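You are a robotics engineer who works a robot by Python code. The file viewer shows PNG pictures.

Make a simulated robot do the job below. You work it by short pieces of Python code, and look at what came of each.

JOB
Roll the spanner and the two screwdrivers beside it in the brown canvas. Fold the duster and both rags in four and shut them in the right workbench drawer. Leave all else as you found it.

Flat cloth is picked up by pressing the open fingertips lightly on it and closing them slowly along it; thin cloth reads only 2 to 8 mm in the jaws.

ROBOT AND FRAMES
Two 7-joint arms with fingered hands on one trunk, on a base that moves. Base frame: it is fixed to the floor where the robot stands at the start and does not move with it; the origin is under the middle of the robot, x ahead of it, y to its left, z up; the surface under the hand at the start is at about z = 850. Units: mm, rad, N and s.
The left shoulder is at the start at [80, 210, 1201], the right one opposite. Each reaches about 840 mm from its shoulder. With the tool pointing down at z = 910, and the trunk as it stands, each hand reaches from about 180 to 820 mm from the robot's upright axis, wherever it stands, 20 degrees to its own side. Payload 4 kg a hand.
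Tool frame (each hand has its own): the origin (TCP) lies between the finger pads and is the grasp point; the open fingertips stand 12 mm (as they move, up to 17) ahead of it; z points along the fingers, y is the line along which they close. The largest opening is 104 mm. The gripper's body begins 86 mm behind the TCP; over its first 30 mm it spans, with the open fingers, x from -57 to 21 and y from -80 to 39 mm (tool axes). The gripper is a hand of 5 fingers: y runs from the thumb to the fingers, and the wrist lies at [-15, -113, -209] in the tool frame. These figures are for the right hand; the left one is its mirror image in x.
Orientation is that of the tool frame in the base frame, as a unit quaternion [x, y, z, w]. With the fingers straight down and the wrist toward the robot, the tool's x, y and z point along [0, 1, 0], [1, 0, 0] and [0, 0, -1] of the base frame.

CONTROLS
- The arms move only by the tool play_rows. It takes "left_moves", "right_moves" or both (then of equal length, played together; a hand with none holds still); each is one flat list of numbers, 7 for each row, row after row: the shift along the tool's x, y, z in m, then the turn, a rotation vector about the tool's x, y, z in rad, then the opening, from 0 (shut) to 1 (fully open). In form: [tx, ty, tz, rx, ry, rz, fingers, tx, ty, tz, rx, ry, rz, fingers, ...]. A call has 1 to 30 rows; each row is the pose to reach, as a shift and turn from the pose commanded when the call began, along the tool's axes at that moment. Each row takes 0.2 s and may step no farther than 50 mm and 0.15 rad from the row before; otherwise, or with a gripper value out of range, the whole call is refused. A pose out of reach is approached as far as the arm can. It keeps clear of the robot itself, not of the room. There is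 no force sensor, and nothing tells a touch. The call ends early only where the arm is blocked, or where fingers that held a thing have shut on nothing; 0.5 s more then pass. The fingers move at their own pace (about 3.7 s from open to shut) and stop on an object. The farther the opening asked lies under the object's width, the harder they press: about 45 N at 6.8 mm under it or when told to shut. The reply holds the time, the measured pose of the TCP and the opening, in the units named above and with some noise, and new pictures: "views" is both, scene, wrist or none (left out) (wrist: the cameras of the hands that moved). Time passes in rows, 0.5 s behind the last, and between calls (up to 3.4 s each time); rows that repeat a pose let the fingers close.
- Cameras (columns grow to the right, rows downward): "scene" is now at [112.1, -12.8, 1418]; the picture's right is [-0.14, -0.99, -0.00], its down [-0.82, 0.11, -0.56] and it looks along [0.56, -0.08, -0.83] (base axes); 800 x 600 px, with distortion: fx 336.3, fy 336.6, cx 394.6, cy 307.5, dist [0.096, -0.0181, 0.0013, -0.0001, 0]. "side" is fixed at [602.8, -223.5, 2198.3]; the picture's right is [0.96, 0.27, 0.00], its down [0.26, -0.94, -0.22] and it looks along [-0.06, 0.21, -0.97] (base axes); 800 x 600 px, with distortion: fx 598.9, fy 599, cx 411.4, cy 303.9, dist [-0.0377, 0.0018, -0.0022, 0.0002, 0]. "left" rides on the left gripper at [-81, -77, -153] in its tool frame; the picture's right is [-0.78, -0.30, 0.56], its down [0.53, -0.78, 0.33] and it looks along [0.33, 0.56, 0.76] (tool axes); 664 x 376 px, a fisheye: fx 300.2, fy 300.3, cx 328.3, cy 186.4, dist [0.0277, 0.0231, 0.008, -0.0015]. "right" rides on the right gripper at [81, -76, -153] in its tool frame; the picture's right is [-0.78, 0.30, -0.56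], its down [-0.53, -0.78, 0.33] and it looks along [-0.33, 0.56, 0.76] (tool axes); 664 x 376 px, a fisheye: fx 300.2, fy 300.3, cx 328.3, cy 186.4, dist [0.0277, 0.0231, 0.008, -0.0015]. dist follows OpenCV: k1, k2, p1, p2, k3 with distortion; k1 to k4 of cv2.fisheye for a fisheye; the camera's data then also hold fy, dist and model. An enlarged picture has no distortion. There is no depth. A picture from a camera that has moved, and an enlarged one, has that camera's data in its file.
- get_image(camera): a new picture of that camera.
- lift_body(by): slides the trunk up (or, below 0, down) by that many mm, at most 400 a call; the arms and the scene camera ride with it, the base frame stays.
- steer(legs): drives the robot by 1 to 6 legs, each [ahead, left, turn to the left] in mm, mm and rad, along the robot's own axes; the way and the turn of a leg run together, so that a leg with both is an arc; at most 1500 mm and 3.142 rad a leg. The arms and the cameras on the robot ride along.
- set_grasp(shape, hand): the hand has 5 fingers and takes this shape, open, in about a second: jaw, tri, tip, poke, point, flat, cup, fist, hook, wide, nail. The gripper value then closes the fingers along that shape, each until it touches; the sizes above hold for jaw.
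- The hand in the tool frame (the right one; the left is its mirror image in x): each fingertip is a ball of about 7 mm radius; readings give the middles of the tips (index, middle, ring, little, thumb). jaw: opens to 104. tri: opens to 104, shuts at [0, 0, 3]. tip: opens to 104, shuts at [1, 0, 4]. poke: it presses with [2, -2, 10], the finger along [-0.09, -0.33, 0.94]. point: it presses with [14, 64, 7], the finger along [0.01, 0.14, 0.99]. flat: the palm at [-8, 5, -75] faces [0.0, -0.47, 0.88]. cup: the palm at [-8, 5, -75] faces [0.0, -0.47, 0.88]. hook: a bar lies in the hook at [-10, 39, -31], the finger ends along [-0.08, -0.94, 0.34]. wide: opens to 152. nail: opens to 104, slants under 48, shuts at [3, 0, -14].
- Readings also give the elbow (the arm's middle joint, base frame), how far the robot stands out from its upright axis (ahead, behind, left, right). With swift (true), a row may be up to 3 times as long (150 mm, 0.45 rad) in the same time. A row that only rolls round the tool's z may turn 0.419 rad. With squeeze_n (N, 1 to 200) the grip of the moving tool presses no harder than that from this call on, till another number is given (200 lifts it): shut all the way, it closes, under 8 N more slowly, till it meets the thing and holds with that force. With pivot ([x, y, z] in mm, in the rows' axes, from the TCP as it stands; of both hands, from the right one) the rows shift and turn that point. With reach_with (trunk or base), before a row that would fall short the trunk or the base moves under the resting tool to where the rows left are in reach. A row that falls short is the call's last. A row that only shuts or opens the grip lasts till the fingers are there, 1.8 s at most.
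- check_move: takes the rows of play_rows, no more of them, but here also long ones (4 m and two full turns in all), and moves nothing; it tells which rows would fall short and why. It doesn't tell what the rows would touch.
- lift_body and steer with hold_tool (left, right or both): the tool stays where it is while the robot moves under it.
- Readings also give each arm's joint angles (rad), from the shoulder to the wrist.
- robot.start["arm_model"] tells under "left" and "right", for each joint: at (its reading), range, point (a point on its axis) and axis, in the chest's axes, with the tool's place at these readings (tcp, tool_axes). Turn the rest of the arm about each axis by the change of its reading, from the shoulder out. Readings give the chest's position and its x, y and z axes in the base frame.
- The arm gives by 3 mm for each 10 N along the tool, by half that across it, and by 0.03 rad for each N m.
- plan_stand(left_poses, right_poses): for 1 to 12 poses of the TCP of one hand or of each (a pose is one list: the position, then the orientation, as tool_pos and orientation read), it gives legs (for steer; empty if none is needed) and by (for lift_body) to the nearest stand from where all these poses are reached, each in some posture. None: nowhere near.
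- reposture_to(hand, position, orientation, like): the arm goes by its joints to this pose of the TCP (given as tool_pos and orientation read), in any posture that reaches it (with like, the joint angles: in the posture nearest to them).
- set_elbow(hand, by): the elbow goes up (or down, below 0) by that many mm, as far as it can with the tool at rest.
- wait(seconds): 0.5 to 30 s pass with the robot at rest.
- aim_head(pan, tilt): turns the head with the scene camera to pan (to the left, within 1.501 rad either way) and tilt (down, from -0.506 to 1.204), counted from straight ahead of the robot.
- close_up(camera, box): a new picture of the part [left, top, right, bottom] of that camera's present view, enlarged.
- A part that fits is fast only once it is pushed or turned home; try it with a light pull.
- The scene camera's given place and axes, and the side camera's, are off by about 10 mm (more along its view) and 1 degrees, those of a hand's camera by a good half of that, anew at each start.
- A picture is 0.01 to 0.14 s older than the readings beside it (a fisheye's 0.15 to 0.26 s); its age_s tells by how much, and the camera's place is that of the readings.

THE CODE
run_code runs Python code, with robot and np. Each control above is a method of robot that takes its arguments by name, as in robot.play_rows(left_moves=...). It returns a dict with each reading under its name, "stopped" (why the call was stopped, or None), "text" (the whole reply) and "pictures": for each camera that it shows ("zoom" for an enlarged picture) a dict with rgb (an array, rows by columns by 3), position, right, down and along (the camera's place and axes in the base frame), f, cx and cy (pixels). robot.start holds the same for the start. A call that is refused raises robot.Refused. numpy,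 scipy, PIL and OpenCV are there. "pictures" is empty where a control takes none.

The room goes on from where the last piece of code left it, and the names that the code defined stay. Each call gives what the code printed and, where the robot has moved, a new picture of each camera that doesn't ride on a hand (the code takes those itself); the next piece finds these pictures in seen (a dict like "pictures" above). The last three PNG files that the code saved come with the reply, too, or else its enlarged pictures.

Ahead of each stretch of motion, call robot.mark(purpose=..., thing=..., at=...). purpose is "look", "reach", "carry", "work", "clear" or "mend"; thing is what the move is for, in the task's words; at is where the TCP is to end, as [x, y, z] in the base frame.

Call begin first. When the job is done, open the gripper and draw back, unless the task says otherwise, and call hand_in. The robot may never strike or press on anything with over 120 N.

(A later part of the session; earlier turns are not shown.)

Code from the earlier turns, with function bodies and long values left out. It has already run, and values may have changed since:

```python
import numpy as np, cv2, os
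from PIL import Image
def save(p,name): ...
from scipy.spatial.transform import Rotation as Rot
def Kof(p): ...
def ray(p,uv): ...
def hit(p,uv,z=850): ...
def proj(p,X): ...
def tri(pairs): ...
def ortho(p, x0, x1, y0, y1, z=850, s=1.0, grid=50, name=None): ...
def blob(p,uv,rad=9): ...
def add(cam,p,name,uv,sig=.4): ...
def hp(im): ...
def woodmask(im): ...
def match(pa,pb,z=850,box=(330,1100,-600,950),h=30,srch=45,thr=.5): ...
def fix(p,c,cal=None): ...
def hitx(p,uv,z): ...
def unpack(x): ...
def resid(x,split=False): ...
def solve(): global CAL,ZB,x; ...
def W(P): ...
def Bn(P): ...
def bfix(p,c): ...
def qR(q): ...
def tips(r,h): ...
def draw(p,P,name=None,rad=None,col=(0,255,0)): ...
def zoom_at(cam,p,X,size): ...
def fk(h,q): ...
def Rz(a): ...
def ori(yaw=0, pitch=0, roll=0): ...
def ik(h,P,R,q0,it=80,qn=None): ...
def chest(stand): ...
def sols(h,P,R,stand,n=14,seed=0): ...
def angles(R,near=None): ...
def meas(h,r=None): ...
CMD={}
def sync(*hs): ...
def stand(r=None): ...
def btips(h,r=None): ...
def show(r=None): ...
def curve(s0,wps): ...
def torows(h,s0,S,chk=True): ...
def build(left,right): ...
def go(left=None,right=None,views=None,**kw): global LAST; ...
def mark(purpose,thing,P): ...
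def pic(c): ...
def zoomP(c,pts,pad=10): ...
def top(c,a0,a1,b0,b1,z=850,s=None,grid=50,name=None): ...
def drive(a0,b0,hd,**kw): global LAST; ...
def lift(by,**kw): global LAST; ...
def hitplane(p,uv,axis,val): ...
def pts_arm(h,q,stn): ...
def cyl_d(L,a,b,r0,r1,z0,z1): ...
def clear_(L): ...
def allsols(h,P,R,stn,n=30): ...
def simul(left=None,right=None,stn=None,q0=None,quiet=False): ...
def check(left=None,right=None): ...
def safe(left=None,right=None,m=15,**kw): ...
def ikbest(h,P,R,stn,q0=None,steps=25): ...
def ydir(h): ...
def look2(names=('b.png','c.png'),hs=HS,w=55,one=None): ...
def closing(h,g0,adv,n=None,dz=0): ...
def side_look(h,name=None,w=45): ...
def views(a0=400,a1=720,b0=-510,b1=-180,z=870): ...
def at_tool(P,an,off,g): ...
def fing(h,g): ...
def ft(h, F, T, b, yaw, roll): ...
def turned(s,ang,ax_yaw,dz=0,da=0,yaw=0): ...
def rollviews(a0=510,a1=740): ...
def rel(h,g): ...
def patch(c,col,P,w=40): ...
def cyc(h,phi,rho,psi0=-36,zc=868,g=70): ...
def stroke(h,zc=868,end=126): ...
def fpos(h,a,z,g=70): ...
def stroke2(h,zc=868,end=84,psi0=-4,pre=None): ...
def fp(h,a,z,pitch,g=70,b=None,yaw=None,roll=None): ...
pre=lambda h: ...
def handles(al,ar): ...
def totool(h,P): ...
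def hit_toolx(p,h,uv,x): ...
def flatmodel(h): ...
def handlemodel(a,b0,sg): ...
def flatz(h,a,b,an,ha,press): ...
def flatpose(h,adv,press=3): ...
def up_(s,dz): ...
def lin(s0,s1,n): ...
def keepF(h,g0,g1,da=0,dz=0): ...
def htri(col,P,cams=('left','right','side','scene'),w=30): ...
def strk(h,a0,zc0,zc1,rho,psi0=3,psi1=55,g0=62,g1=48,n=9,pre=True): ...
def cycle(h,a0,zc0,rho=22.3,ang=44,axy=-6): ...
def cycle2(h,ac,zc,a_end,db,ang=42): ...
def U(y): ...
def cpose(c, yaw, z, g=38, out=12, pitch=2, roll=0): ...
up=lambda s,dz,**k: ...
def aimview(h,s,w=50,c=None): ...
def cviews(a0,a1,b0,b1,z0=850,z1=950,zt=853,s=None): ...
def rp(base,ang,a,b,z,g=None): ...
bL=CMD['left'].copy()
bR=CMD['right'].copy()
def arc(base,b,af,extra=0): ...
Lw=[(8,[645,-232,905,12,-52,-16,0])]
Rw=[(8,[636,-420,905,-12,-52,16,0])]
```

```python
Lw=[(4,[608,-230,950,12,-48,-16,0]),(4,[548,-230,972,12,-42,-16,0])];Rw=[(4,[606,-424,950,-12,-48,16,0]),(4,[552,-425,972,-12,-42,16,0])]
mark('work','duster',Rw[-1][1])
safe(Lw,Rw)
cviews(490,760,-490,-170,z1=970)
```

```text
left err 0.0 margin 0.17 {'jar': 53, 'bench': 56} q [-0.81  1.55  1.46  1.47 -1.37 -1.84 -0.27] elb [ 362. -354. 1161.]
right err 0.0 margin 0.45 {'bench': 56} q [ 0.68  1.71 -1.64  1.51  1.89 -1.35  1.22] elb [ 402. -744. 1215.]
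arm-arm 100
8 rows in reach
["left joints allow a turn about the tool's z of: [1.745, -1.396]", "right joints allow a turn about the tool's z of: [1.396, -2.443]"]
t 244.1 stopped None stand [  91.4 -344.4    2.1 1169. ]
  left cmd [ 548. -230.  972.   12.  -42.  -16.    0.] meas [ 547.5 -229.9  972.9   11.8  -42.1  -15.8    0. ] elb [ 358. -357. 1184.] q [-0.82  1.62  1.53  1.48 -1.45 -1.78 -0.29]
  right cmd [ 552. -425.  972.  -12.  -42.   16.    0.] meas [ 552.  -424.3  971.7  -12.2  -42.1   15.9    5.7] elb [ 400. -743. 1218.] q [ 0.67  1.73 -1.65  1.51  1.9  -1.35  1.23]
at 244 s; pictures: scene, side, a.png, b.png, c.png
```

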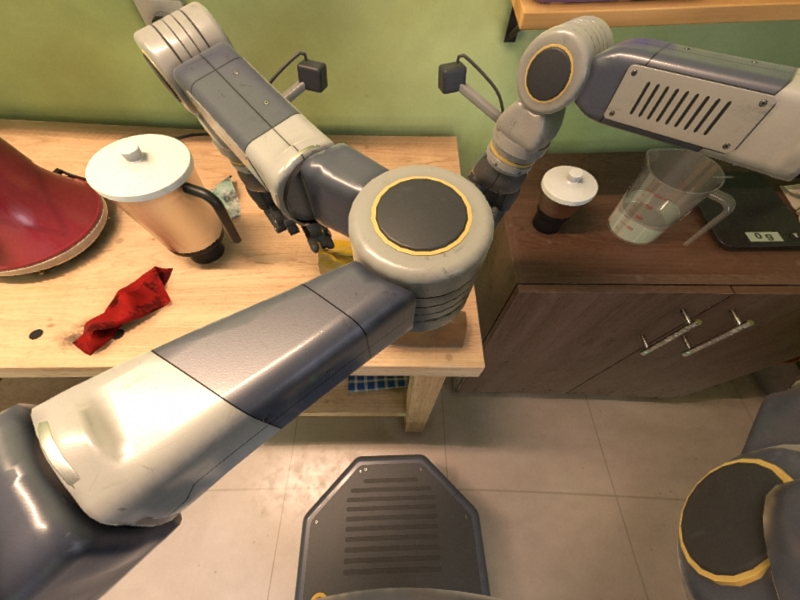

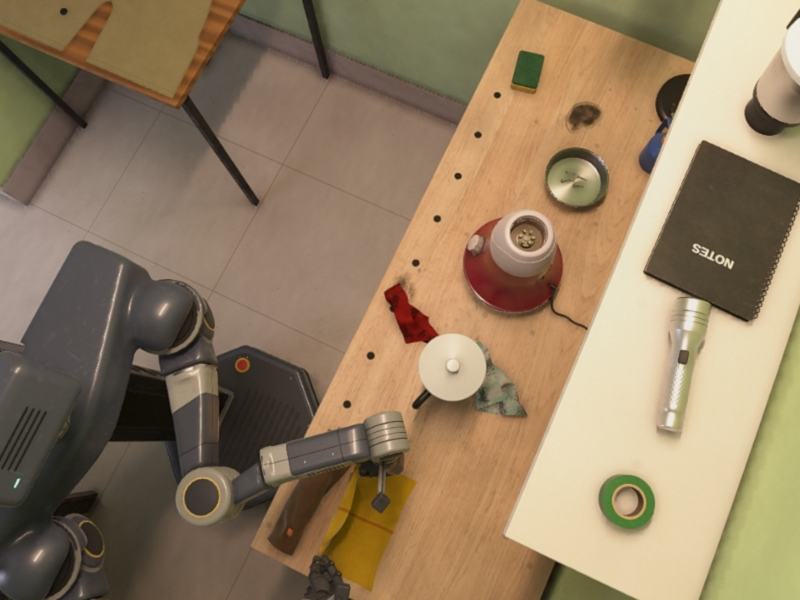

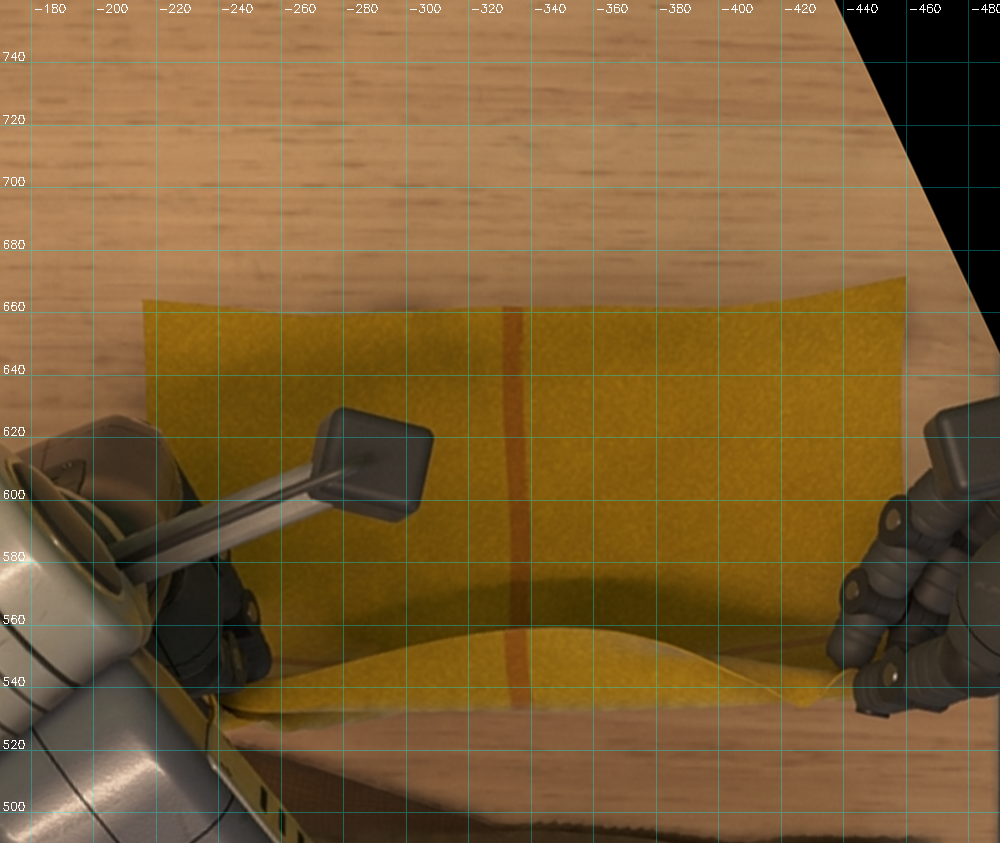

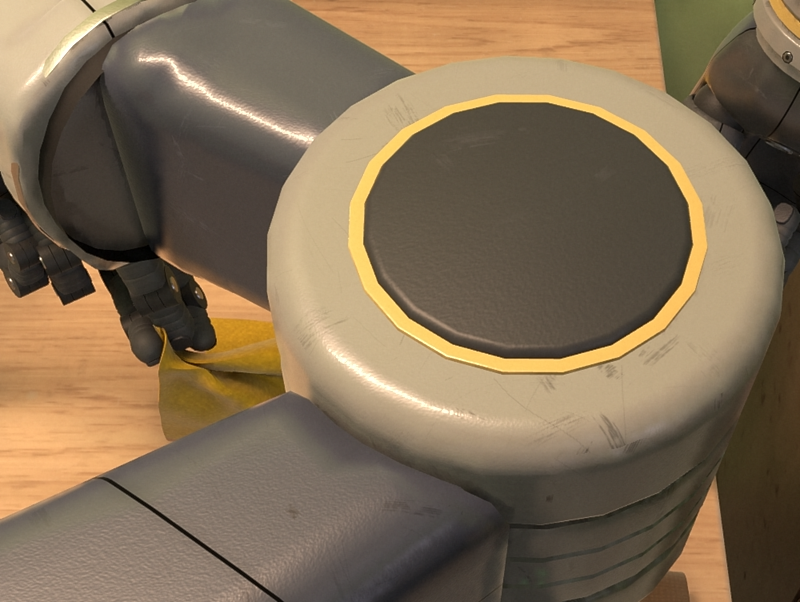

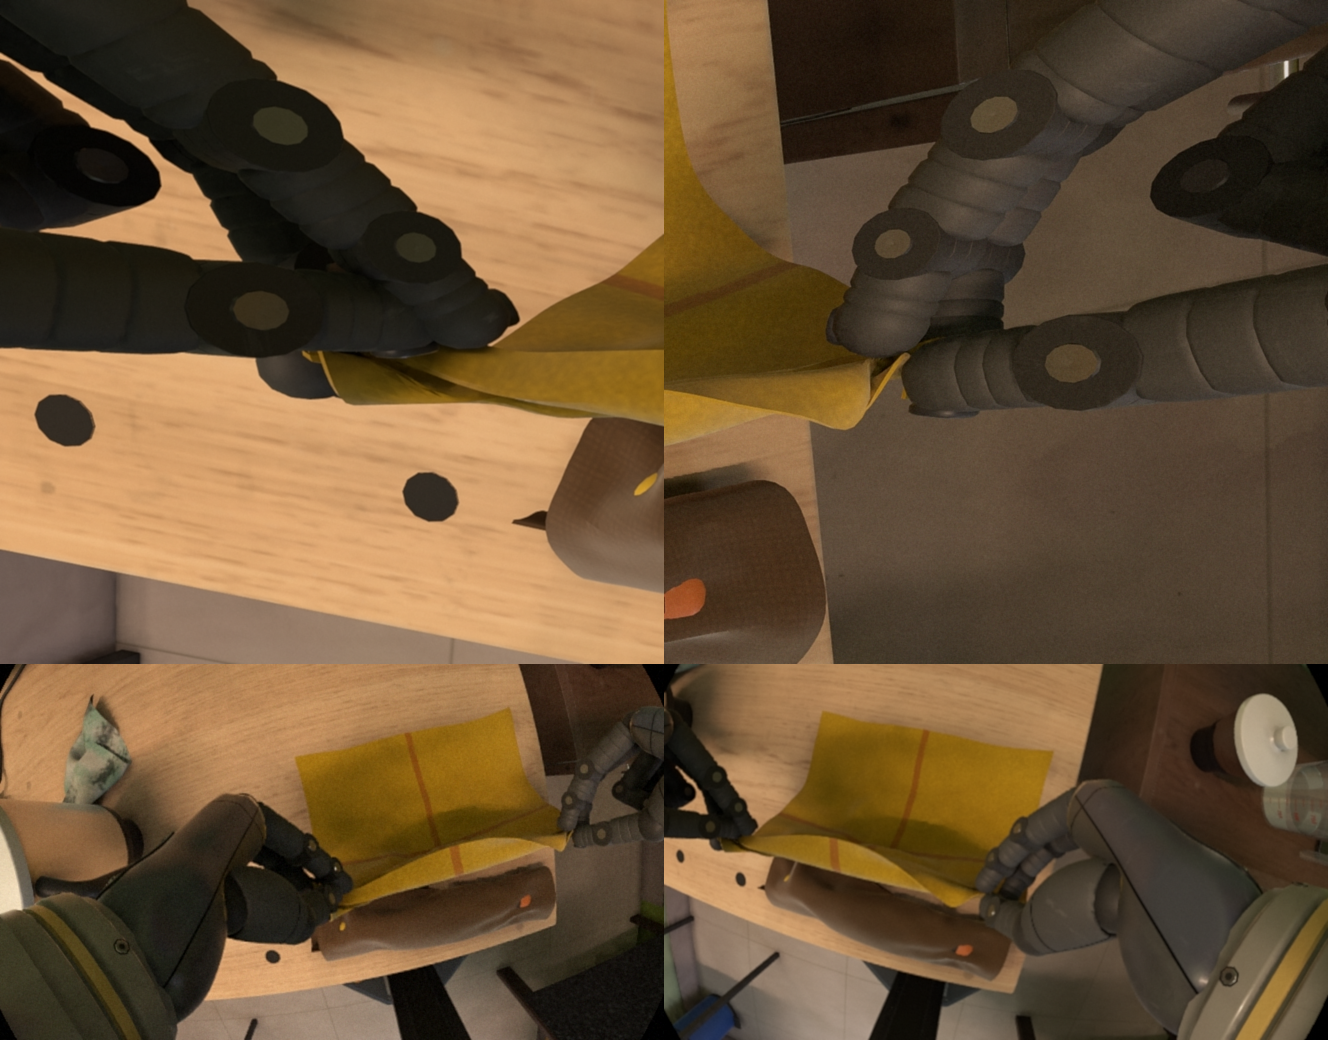

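```python
box=[[a,b,k] for a in(530,600) for b in(-475,-420) for k in(850,960)]
za=zoomP('left',box,2)
box=[[a,b,k] for a in(530,600) for b in(-255,-200) for k in(850,960)]
zb=zoomP('right',box,2)
Image.fromarray(np.hstack([za['rgb'],zb['rgb']])).save('a.png')
print(btips('left')[[0,1,4]],btips('right')[[0,1,4]])
```

```text
[[ 555.63 -240.44  963.96]
 [ 540.41 -221.76  973.93]
 [ 554.11 -231.45  971.37]] [[ 559.32 -417.68  964.81]
 [ 553.28 -433.03  963.07]
 [ 548.65 -423.48  973.72]]
at 244 s; pictures: a.png
```

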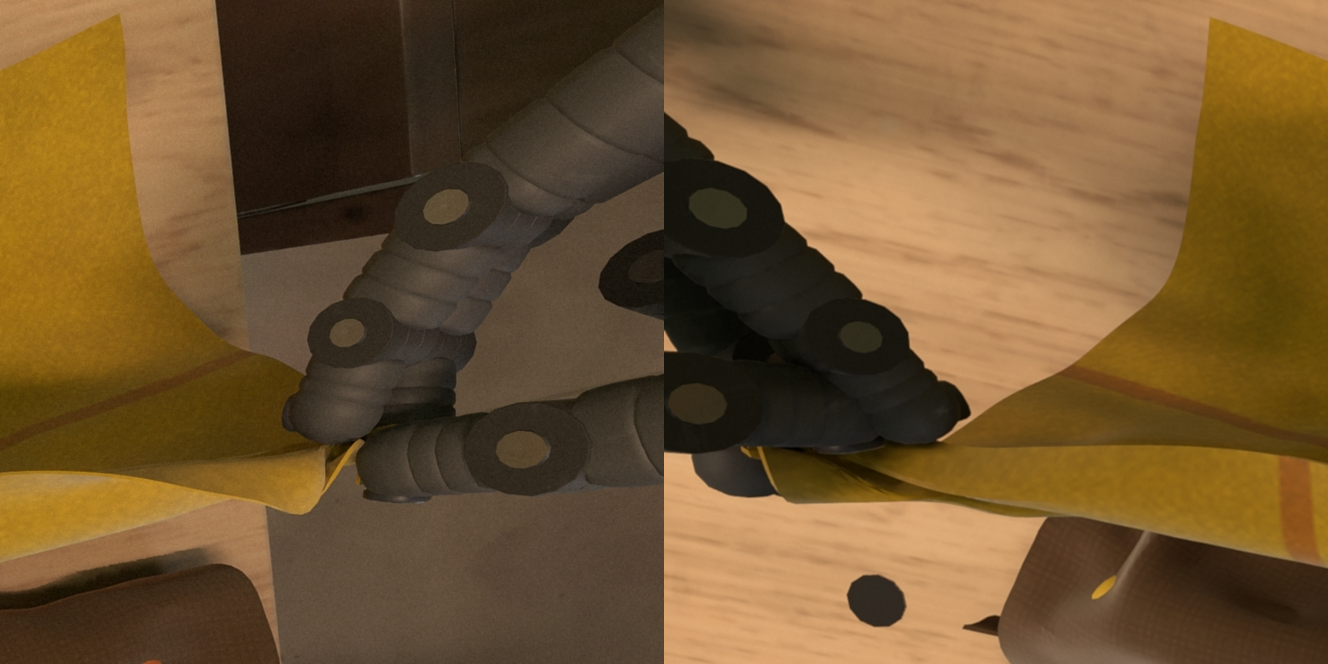

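```python
def hitb(p,uv,b):
    d=ray(p,uv)[0];o=np.array(p['position']);return (o+d*(b-o[1])/d[1]).round(1)
for b in(-452,-458): print('R stripe',hitb(za,(245,355),b),'corner',hit(za,(121,14),851))
for b in(-214,-220): print('L stripe',hitb(zb,(404,368),b),'corner',hit(zb,(547,17),851))
```

```text
R stripe [ 562.3 -452.   896.8] corner [[ 670.2 -461.   851. ]]
R stripe [ 560.8 -458.   889. ] corner [[ 670.2 -461.   851. ]]
L stripe [ 554.6 -214.   891. ] corner [[ 663.6 -215.2  851. ]]
L stripe [ 556.4 -220.   899.2] corner [[ 663.6 -215.2  851. ]]
at 244 s; pictures: none, as the robot has not moved
```

```python
Lw=[(3,[574,-236,944,12,-44,-16,0]),(3,[606,-240,912,12,-46,-16,0]),(3,[623,-241,881,12,-46,-16,0])]
Rw=[(3,[577,-431,943,-12,-44,16,0]),(3,[607,-435,911,-12,-46,16,0]),(3,[623,-436,881,-12,-46,16,0])]
mark('work','duster',Rw[-1][1])
safe(Lw,Rw)
cviews(490,730,-490,-190,z1=900)
```

```text
left err 0.0 margin 0.24 {'jar': 56, 'bench': 28} q [-0.57  1.46  1.66  0.96 -1.35 -1.62 -0.04] elb [ 408. -300. 1139.]
right err 0.0 margin 0.46 {'bench': 28} q [ 0.5   1.51 -1.75  1.05  1.87 -1.33  0.93] elb [ 436. -701. 1155.]
arm-arm 101
9 rows in reach
["left joints allow a turn about the tool's z of: [1.571, -1.047]", "right joints allow a turn about the tool's z of: [1.047, -1.745]"]
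t 247.0 stopped None stand [  91.7 -344.4    2.1 1168. ]
  left cmd [ 623. -241.  881.   12.  -46.  -16.    0.] meas [ 623.5 -241.   881.7   11.9  -46.   -15.9    0. ] elb [ 407. -303. 1140.] q [-0.58  1.47  1.66  0.98 -1.35 -1.63 -0.06]
  right cmd [ 623. -436.  881.  -12.  -46.   16.    0.] meas [ 623.1 -435.5  880.9  -12.3  -46.1   15.8    5.7] elb [ 435. -701. 1156.] q [ 0.49  1.52 -1.75  1.06  1.87 -1.33  0.95]
at 247 s; pictures: scene, side, a.png, b.png, c.png
```

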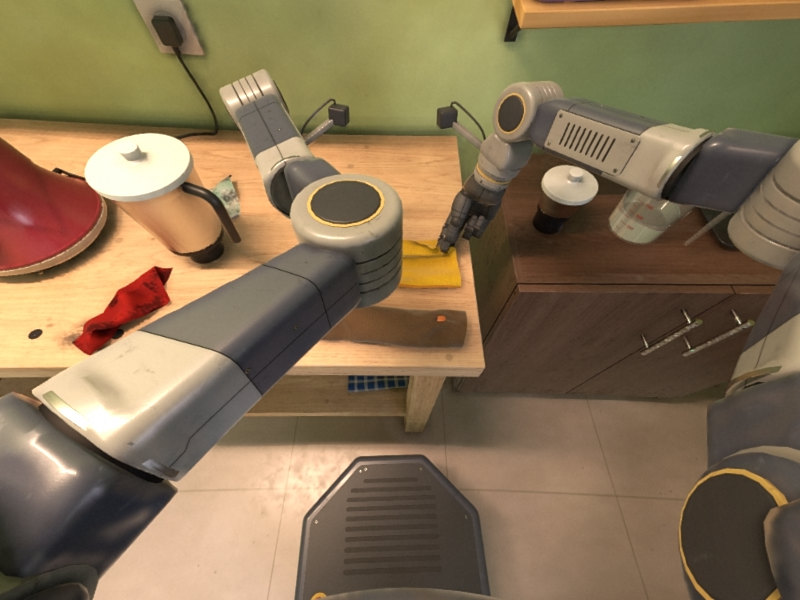

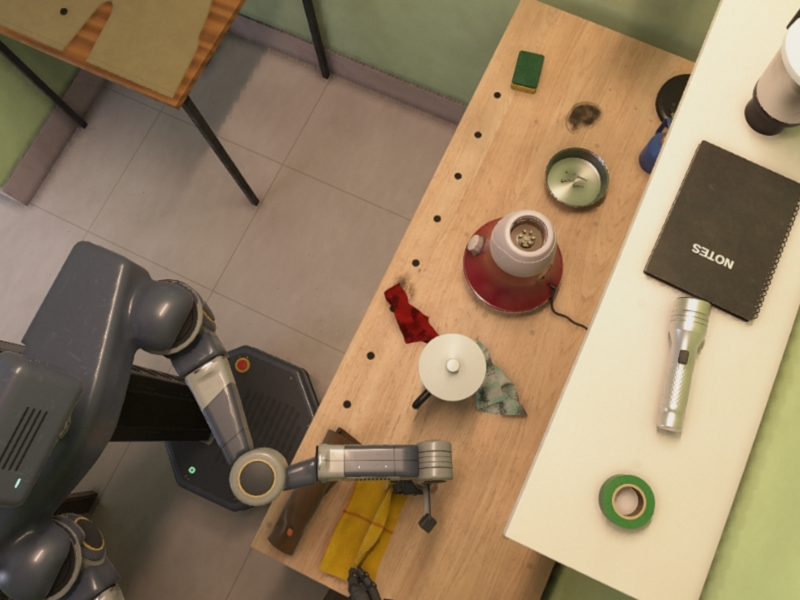

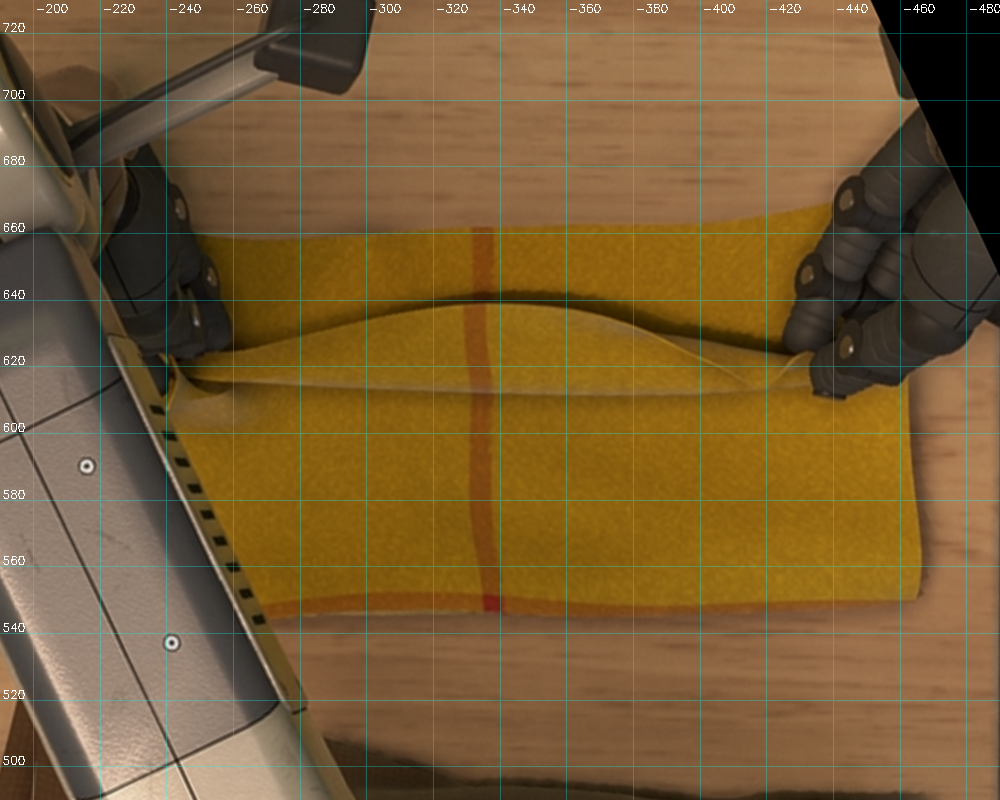

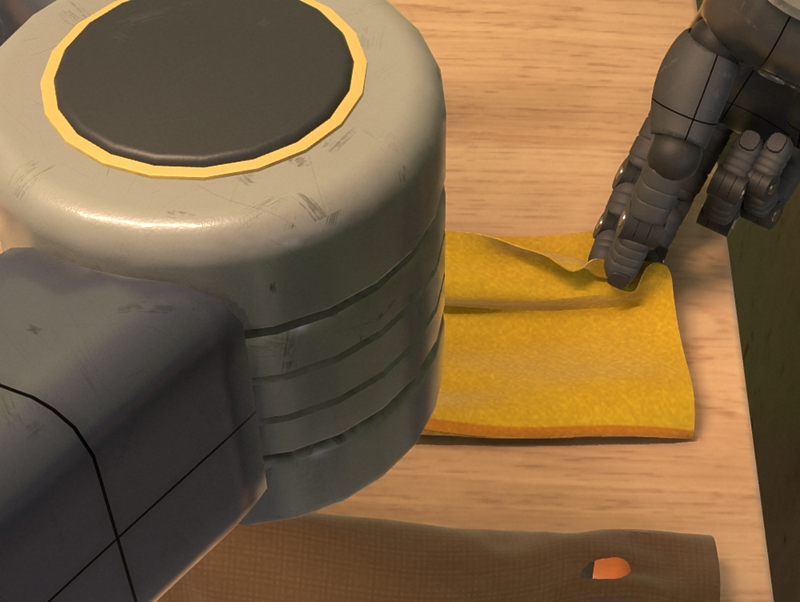

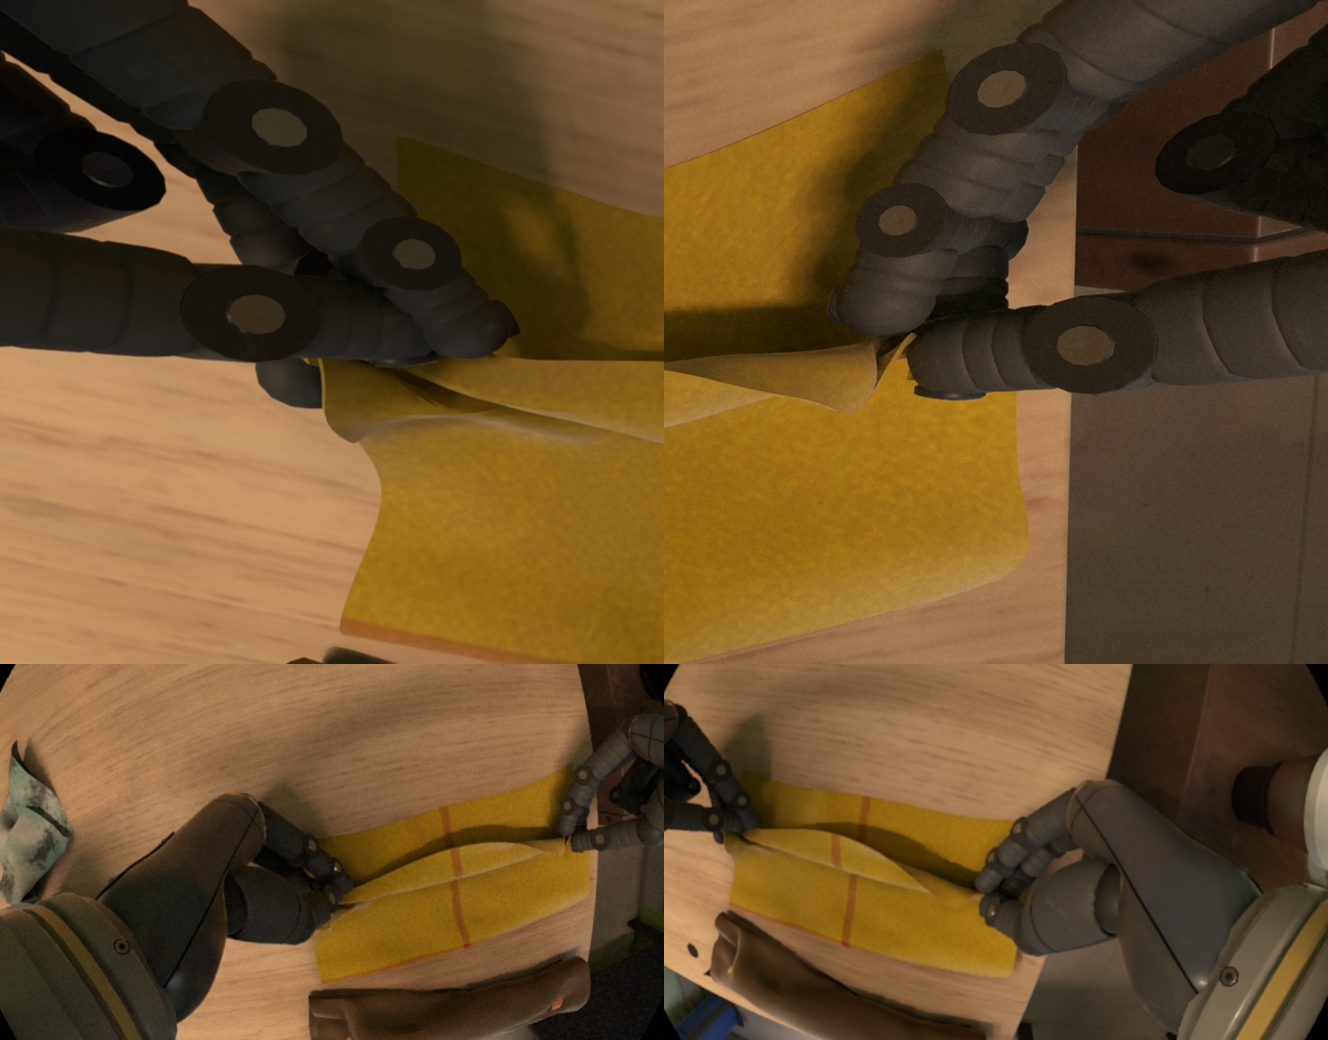

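```python
def rel(h,g,da,db,dz):
    s=CMD[h].copy();return [s[0]+da,s[1]+db,s[2]+dz]+list(s[3:6])+[g]
Lw=[(5,rel('left',26,2,2,7)),(4,rel('left',36,38,26,24)),(4,[668,-205,955,0,-25,-8,40])]
Rw=[(5,rel('right',26,5,-2,7)),(4,rel('right',36,42,-26,24)),(4,[672,-470,955,10,-25,8,40])]
mark('clear','duster',Rw[-1][1])
safe(Lw,Rw)
cviews(490,730,-490,-190,z1=900)
```

```text
left err 0.0 margin 0.36 {'jar': 66, 'bench': 29} q [-0.65  1.58  1.51  1.09 -1.35 -1.5  -0.41] elb [ 396. -318. 1170.]
right err 0.0 margin 0.47 {'bench': 29} q [ 0.52  1.7  -1.7   1.11  1.75 -1.27  0.51] elb [ 431. -705. 1209.]
arm-arm 100
Traceback (most recent call last):
  File "code115", line 6, in <module>
    safe(Lw,Rw)
    ~~~~^^^^^^^
  File "code38", line 23, in safe
    c=simul(left,right);ok=check(left,right)
                           ~~~~~^^^^^^^^^^^^
  File "code38", line 19, in check
    for h in C: torows(h,CMD[h],C[h])
                ~~~~~~^^^^^^^^^^^^^^^
  File "code14", line 44, in torows
    if chk: assert dp<49.5 and dr<.149,('step',h,dp,dr,s)
                   ^^^^^^^^^^^^^^^^^^^
AssertionError: ('step', 'left', np.float64(16.6372477457405), 0.16087048556381778, array([ 665.83, -208.42,  932.23,    6.22,  -35.89,  -12.15,   38.  ]))
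at 247 s; pictures: none, as the robot has not moved
```

```python
def fit(left,right):
    Wp={h:(w if (w is None or isinstance(w,np.ndarray)) else list(w)) for h,w in(('left',left),('right',right))}
    for it in range(60):
        bad=None
        for h,w in Wp.items():
            if w is None or isinstance(w,np.ndarray): continue
            S=np.vstack([CMD[h],curve(CMD[h],w)])
            for i in range(1,len(S)):
                if np.linalg.norm(S[i,:3]-S[i-1,:3])>48 or Rot.from_matrix(ori(*S[i-1,3:6]).T@ori(*S[i,3:6])).magnitude()>.147:
                    bad=(h,int(np.searchsorted(np.cumsum([x[0] for x in w]),i)));break
            if bad: break
        if not bad: break
        n0=[x[0] for x in Wp[bad[0]]]
        for h,w in Wp.items():
            if isinstance(w,list) and [x[0] for x in w]==n0: w[bad[1]]=(w[bad[1]][0]+1,w[bad[1]][1])
    return Wp['left'],Wp['right']
def safe(left=None,right=None,m=15,**kw):
    left,right=fit(left,right)
    c=simul(left,right);ok=check(left,right)
    if c>=m and ok: return go(left,right,**kw)
    raise RuntimeError('not played: clearance %d reach %s'%(c,ok))
safe(Lw,Rw)
cviews(490,730,-490,-190,z1=900)
```

```text
left err 0.0 margin 0.36 {'jar': 66, 'bench': 29} q [-0.65  1.58  1.51  1.09 -1.35 -1.5  -0.41] elb [ 396. -318. 1170.]
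right err 0.0 margin 0.47 {'bench': 29} q [ 0.52  1.7  -1.7   1.11  1.75 -1.27  0.51] elb [ 431. -705. 1209.]
arm-arm 100
15 rows in reach
["left joints allow a turn about the tool's z of: [1.396, -1.396]", "right joints allow a turn about the tool's z of: [1.571, -1.396]"]
t 250.5 stopped None stand [  91.7 -344.4    2.1 1168.8]
  left cmd [ 668. -205.  955.    0.  -25.   -8.   40.] meas [ 668.2 -204.5  955.7   -0.1  -25.1   -7.9   38.6] elb [ 395. -320. 1169.] q [-0.64  1.58  1.49  1.11 -1.34 -1.51 -0.42]
  right cmd [ 672. -470.  955.   10.  -25.    8.   40.] meas [ 672.7 -469.8  954.9   10.1  -25.     7.9   39.7] elb [ 429. -706. 1206.] q [ 0.52  1.69 -1.67  1.12  1.73 -1.29  0.52]
at 250 s; pictures: scene, side, a.png, b.png, c.png
```

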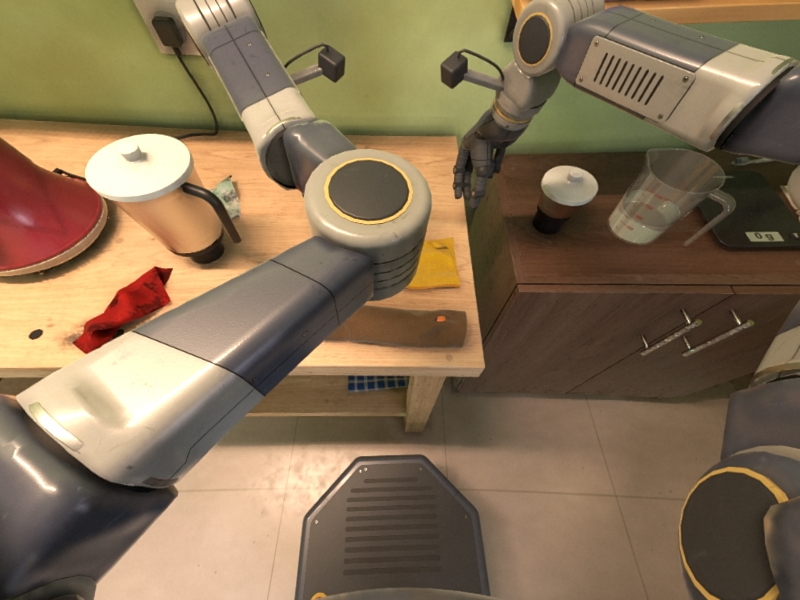

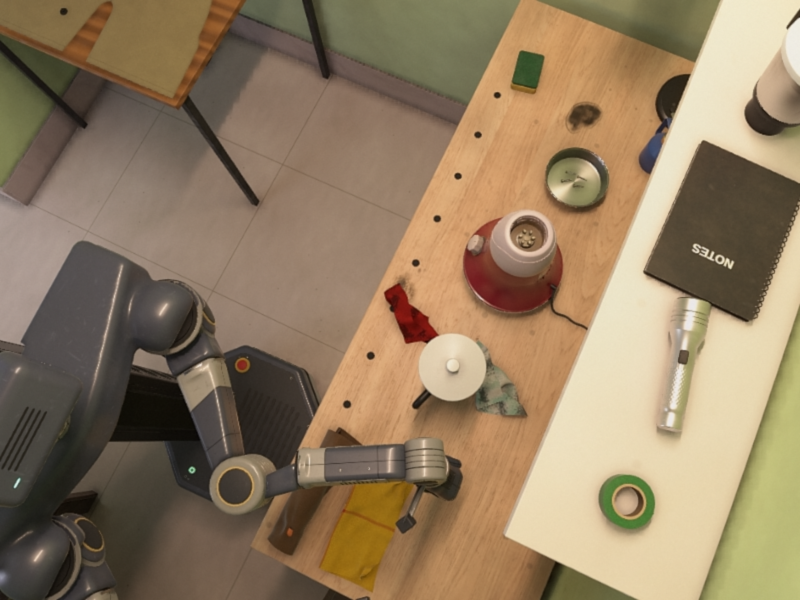

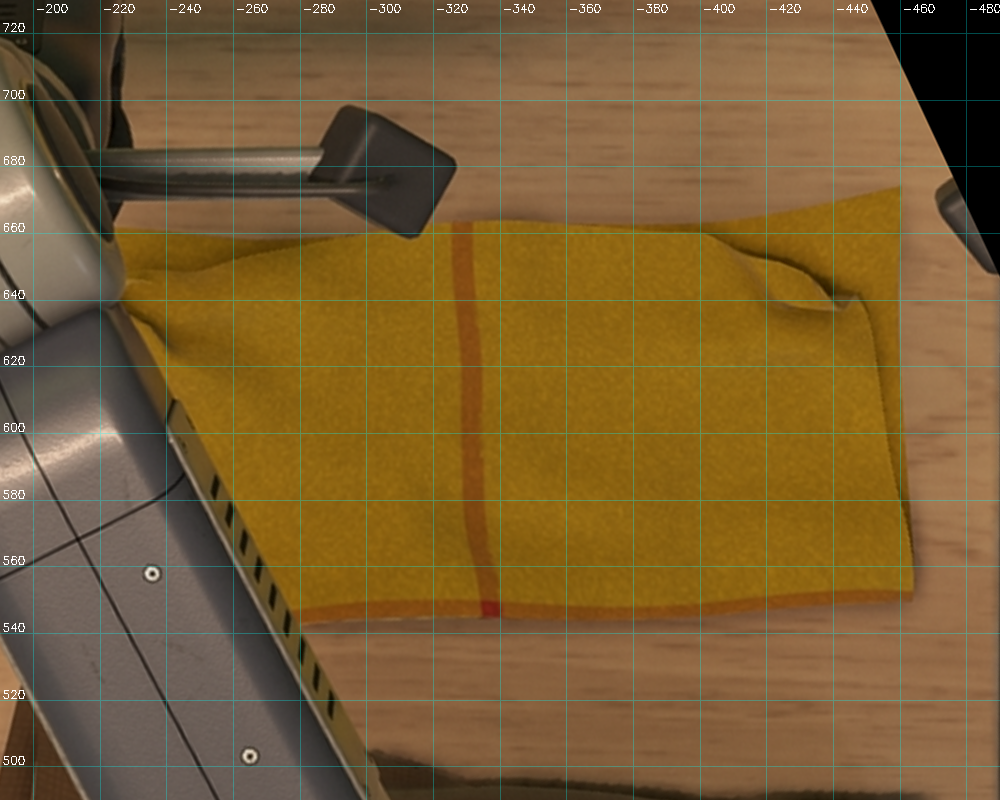

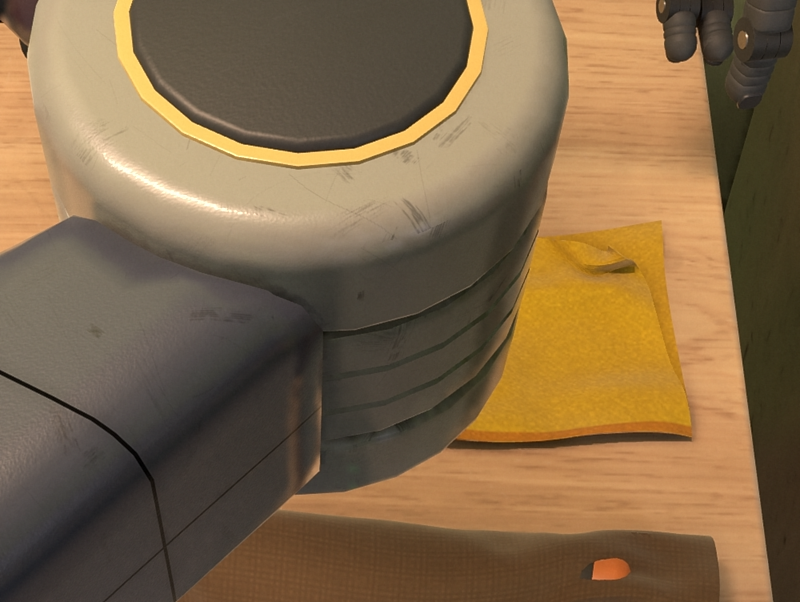

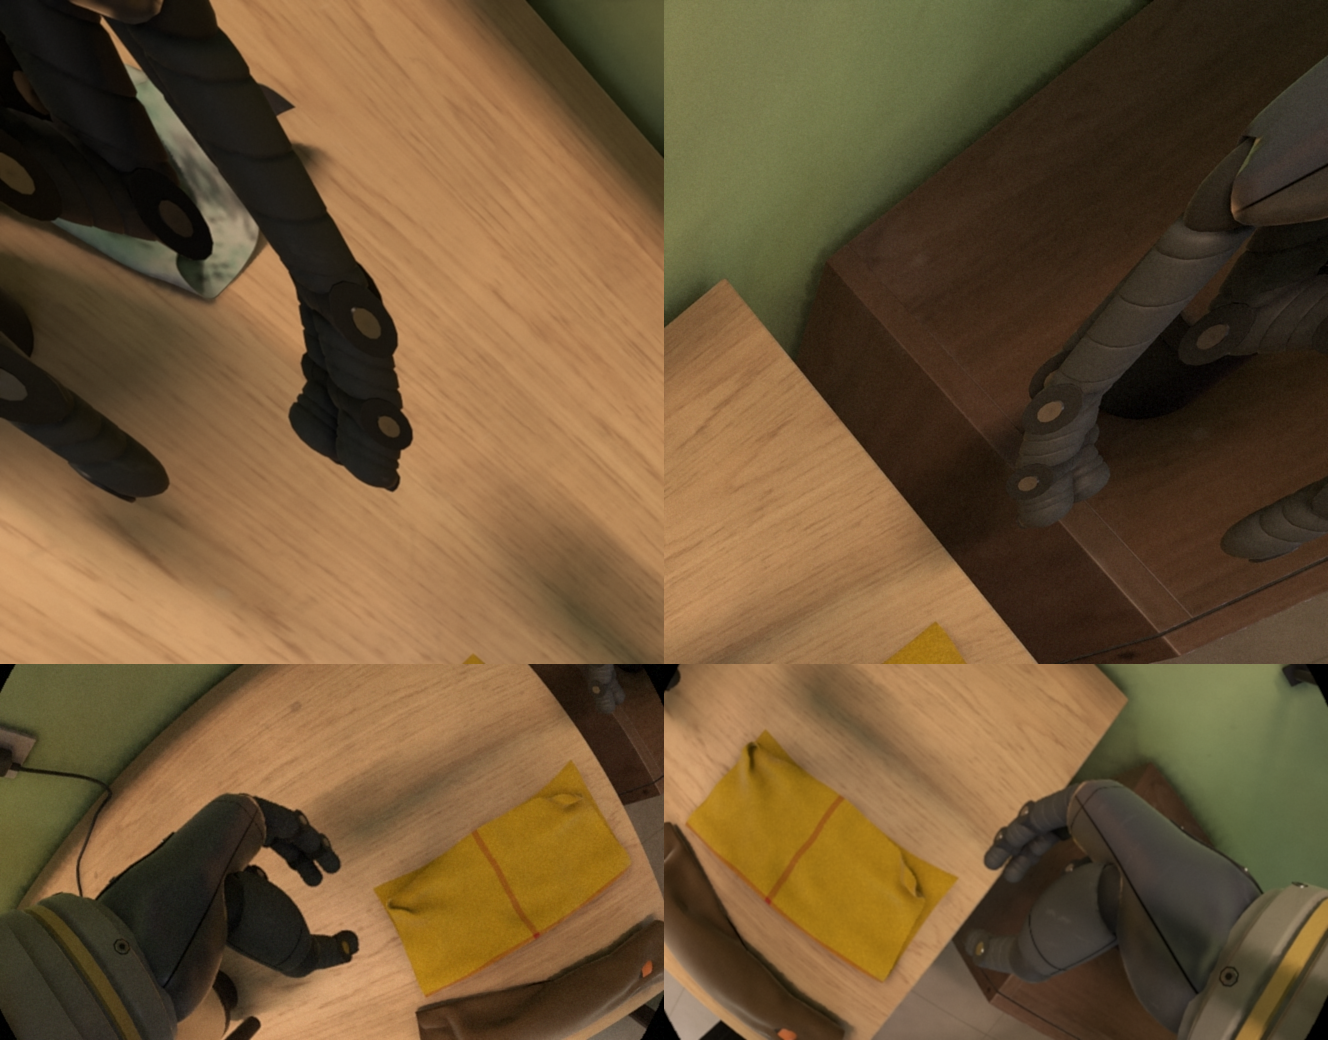

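```python
bR_=[[a,b,k] for a in(610,680) for b in(-470,-390) for k in(850,875)];bL_=[[a,b,k] for a in(600,675) for b in(-280,-205) for k in(850,875)]
Z=[zoomP('left',bL_,2),zoomP('right',bL_,2),zoomP('left',bR_,2),zoomP('right',bR_,2)]
Image.fromarray(np.vstack([np.hstack([Z[0]['rgb'],Z[1]['rgb']]),np.hstack([Z[2]['rgb'],Z[3]['rgb']])])).save('a.png')
zs=zoomP('side',bR_,2);zc=zoomP('scene',bR_,2)
Image.fromarray(np.hstack([zs['rgb'],zc['rgb']])).save('b.png')
```

```text
at 250 s; pictures: a.png, b.png
```

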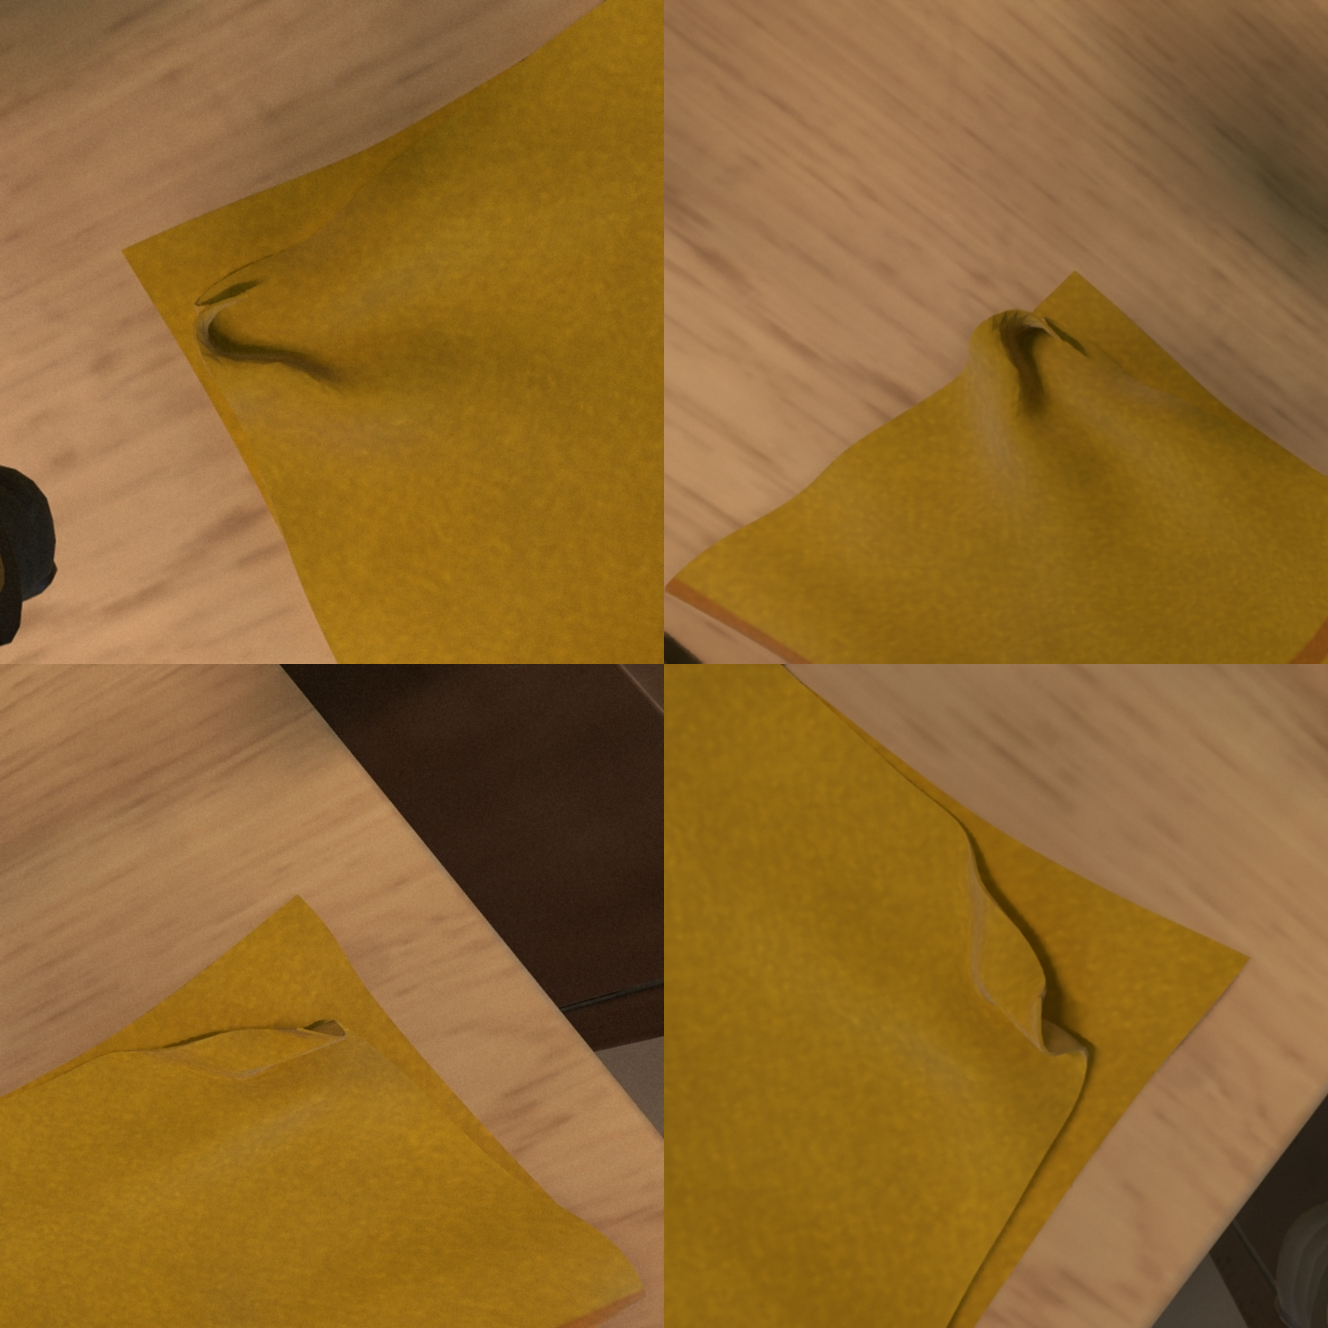

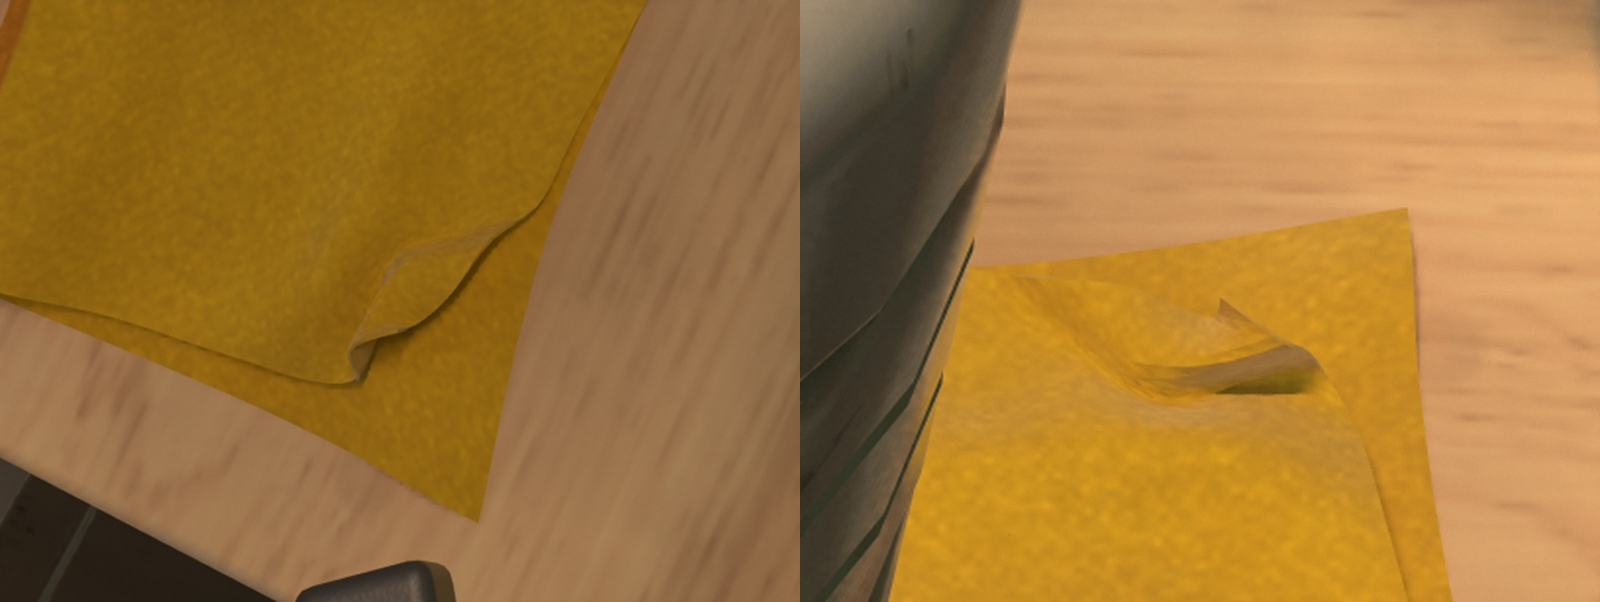

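```python
def thumb(h,P,an,g=40): return at_tool(P,an,[0,-g/2-7.5,2.6],g)
anL=(-12,14,-7);anR=(12,14,7)
Lw=[(6,thumb('left',[612,-256,885],anL)),(2,thumb('left',[612,-256,865],anL)),(1,thumb('left',[614,-254,861.5],anL)),(6,thumb('left',[668,-213,861],anL)),(3,thumb('left',[676,-206,895],anL))]
Rw=[(6,thumb('right',[612,-417,885],anR)),(2,thumb('right',[612,-417,865],anR)),(1,thumb('right',[614,-419,861.5],anR)),(6,thumb('right',[678,-459,861],anR)),(3,thumb('right',[686,-464,895],anR))]
mark('work','duster',Rw[-2][1])
safe(Lw,Rw)
cviews(490,730,-490,-190,z1=900)
```

```text
left err 0.0 margin 0.57 {'jar': 26, 'bench': 58} q [-0.85  1.33  1.66  1.54 -0.47 -1.13 -1.17] elb [ 347. -356. 1100.]
right err 0.0 margin 0.48 {'bench': 58} q [ 0.72  1.62 -1.97  1.56  0.74 -0.52  1.32] elb [ 397. -753. 1194.]
arm-arm 28
19 rows in reach
["left joints allow a turn about the tool's z of: [2.269, -0.873]", "right joints allow a turn about the tool's z of: [2.967, -0.349]"]
t 254.6 stopped None stand [  91.1 -344.7    2.1 1168.4]
  left cmd [ 701.6 -211.1  904.2  -12.    14.    -7.    40. ] meas [ 701.9 -210.5  904.7  -12.    13.9   -7.    38.6] elb [ 347. -357. 1102.] q [-0.84  1.34  1.66  1.55 -0.47 -1.14 -1.18]
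  right cmd [ 711.6 -458.9  904.2   12.    14.     7.    40. ] meas [ 711.9 -459.1  904.5   11.8   13.9    7.1   40. ] elb [ 395. -754. 1193.] q [ 0.71  1.63 -1.96  1.57  0.75 -0.54  1.31]
at 255 s; pictures: scene, side, a.png, b.png, c.png
```

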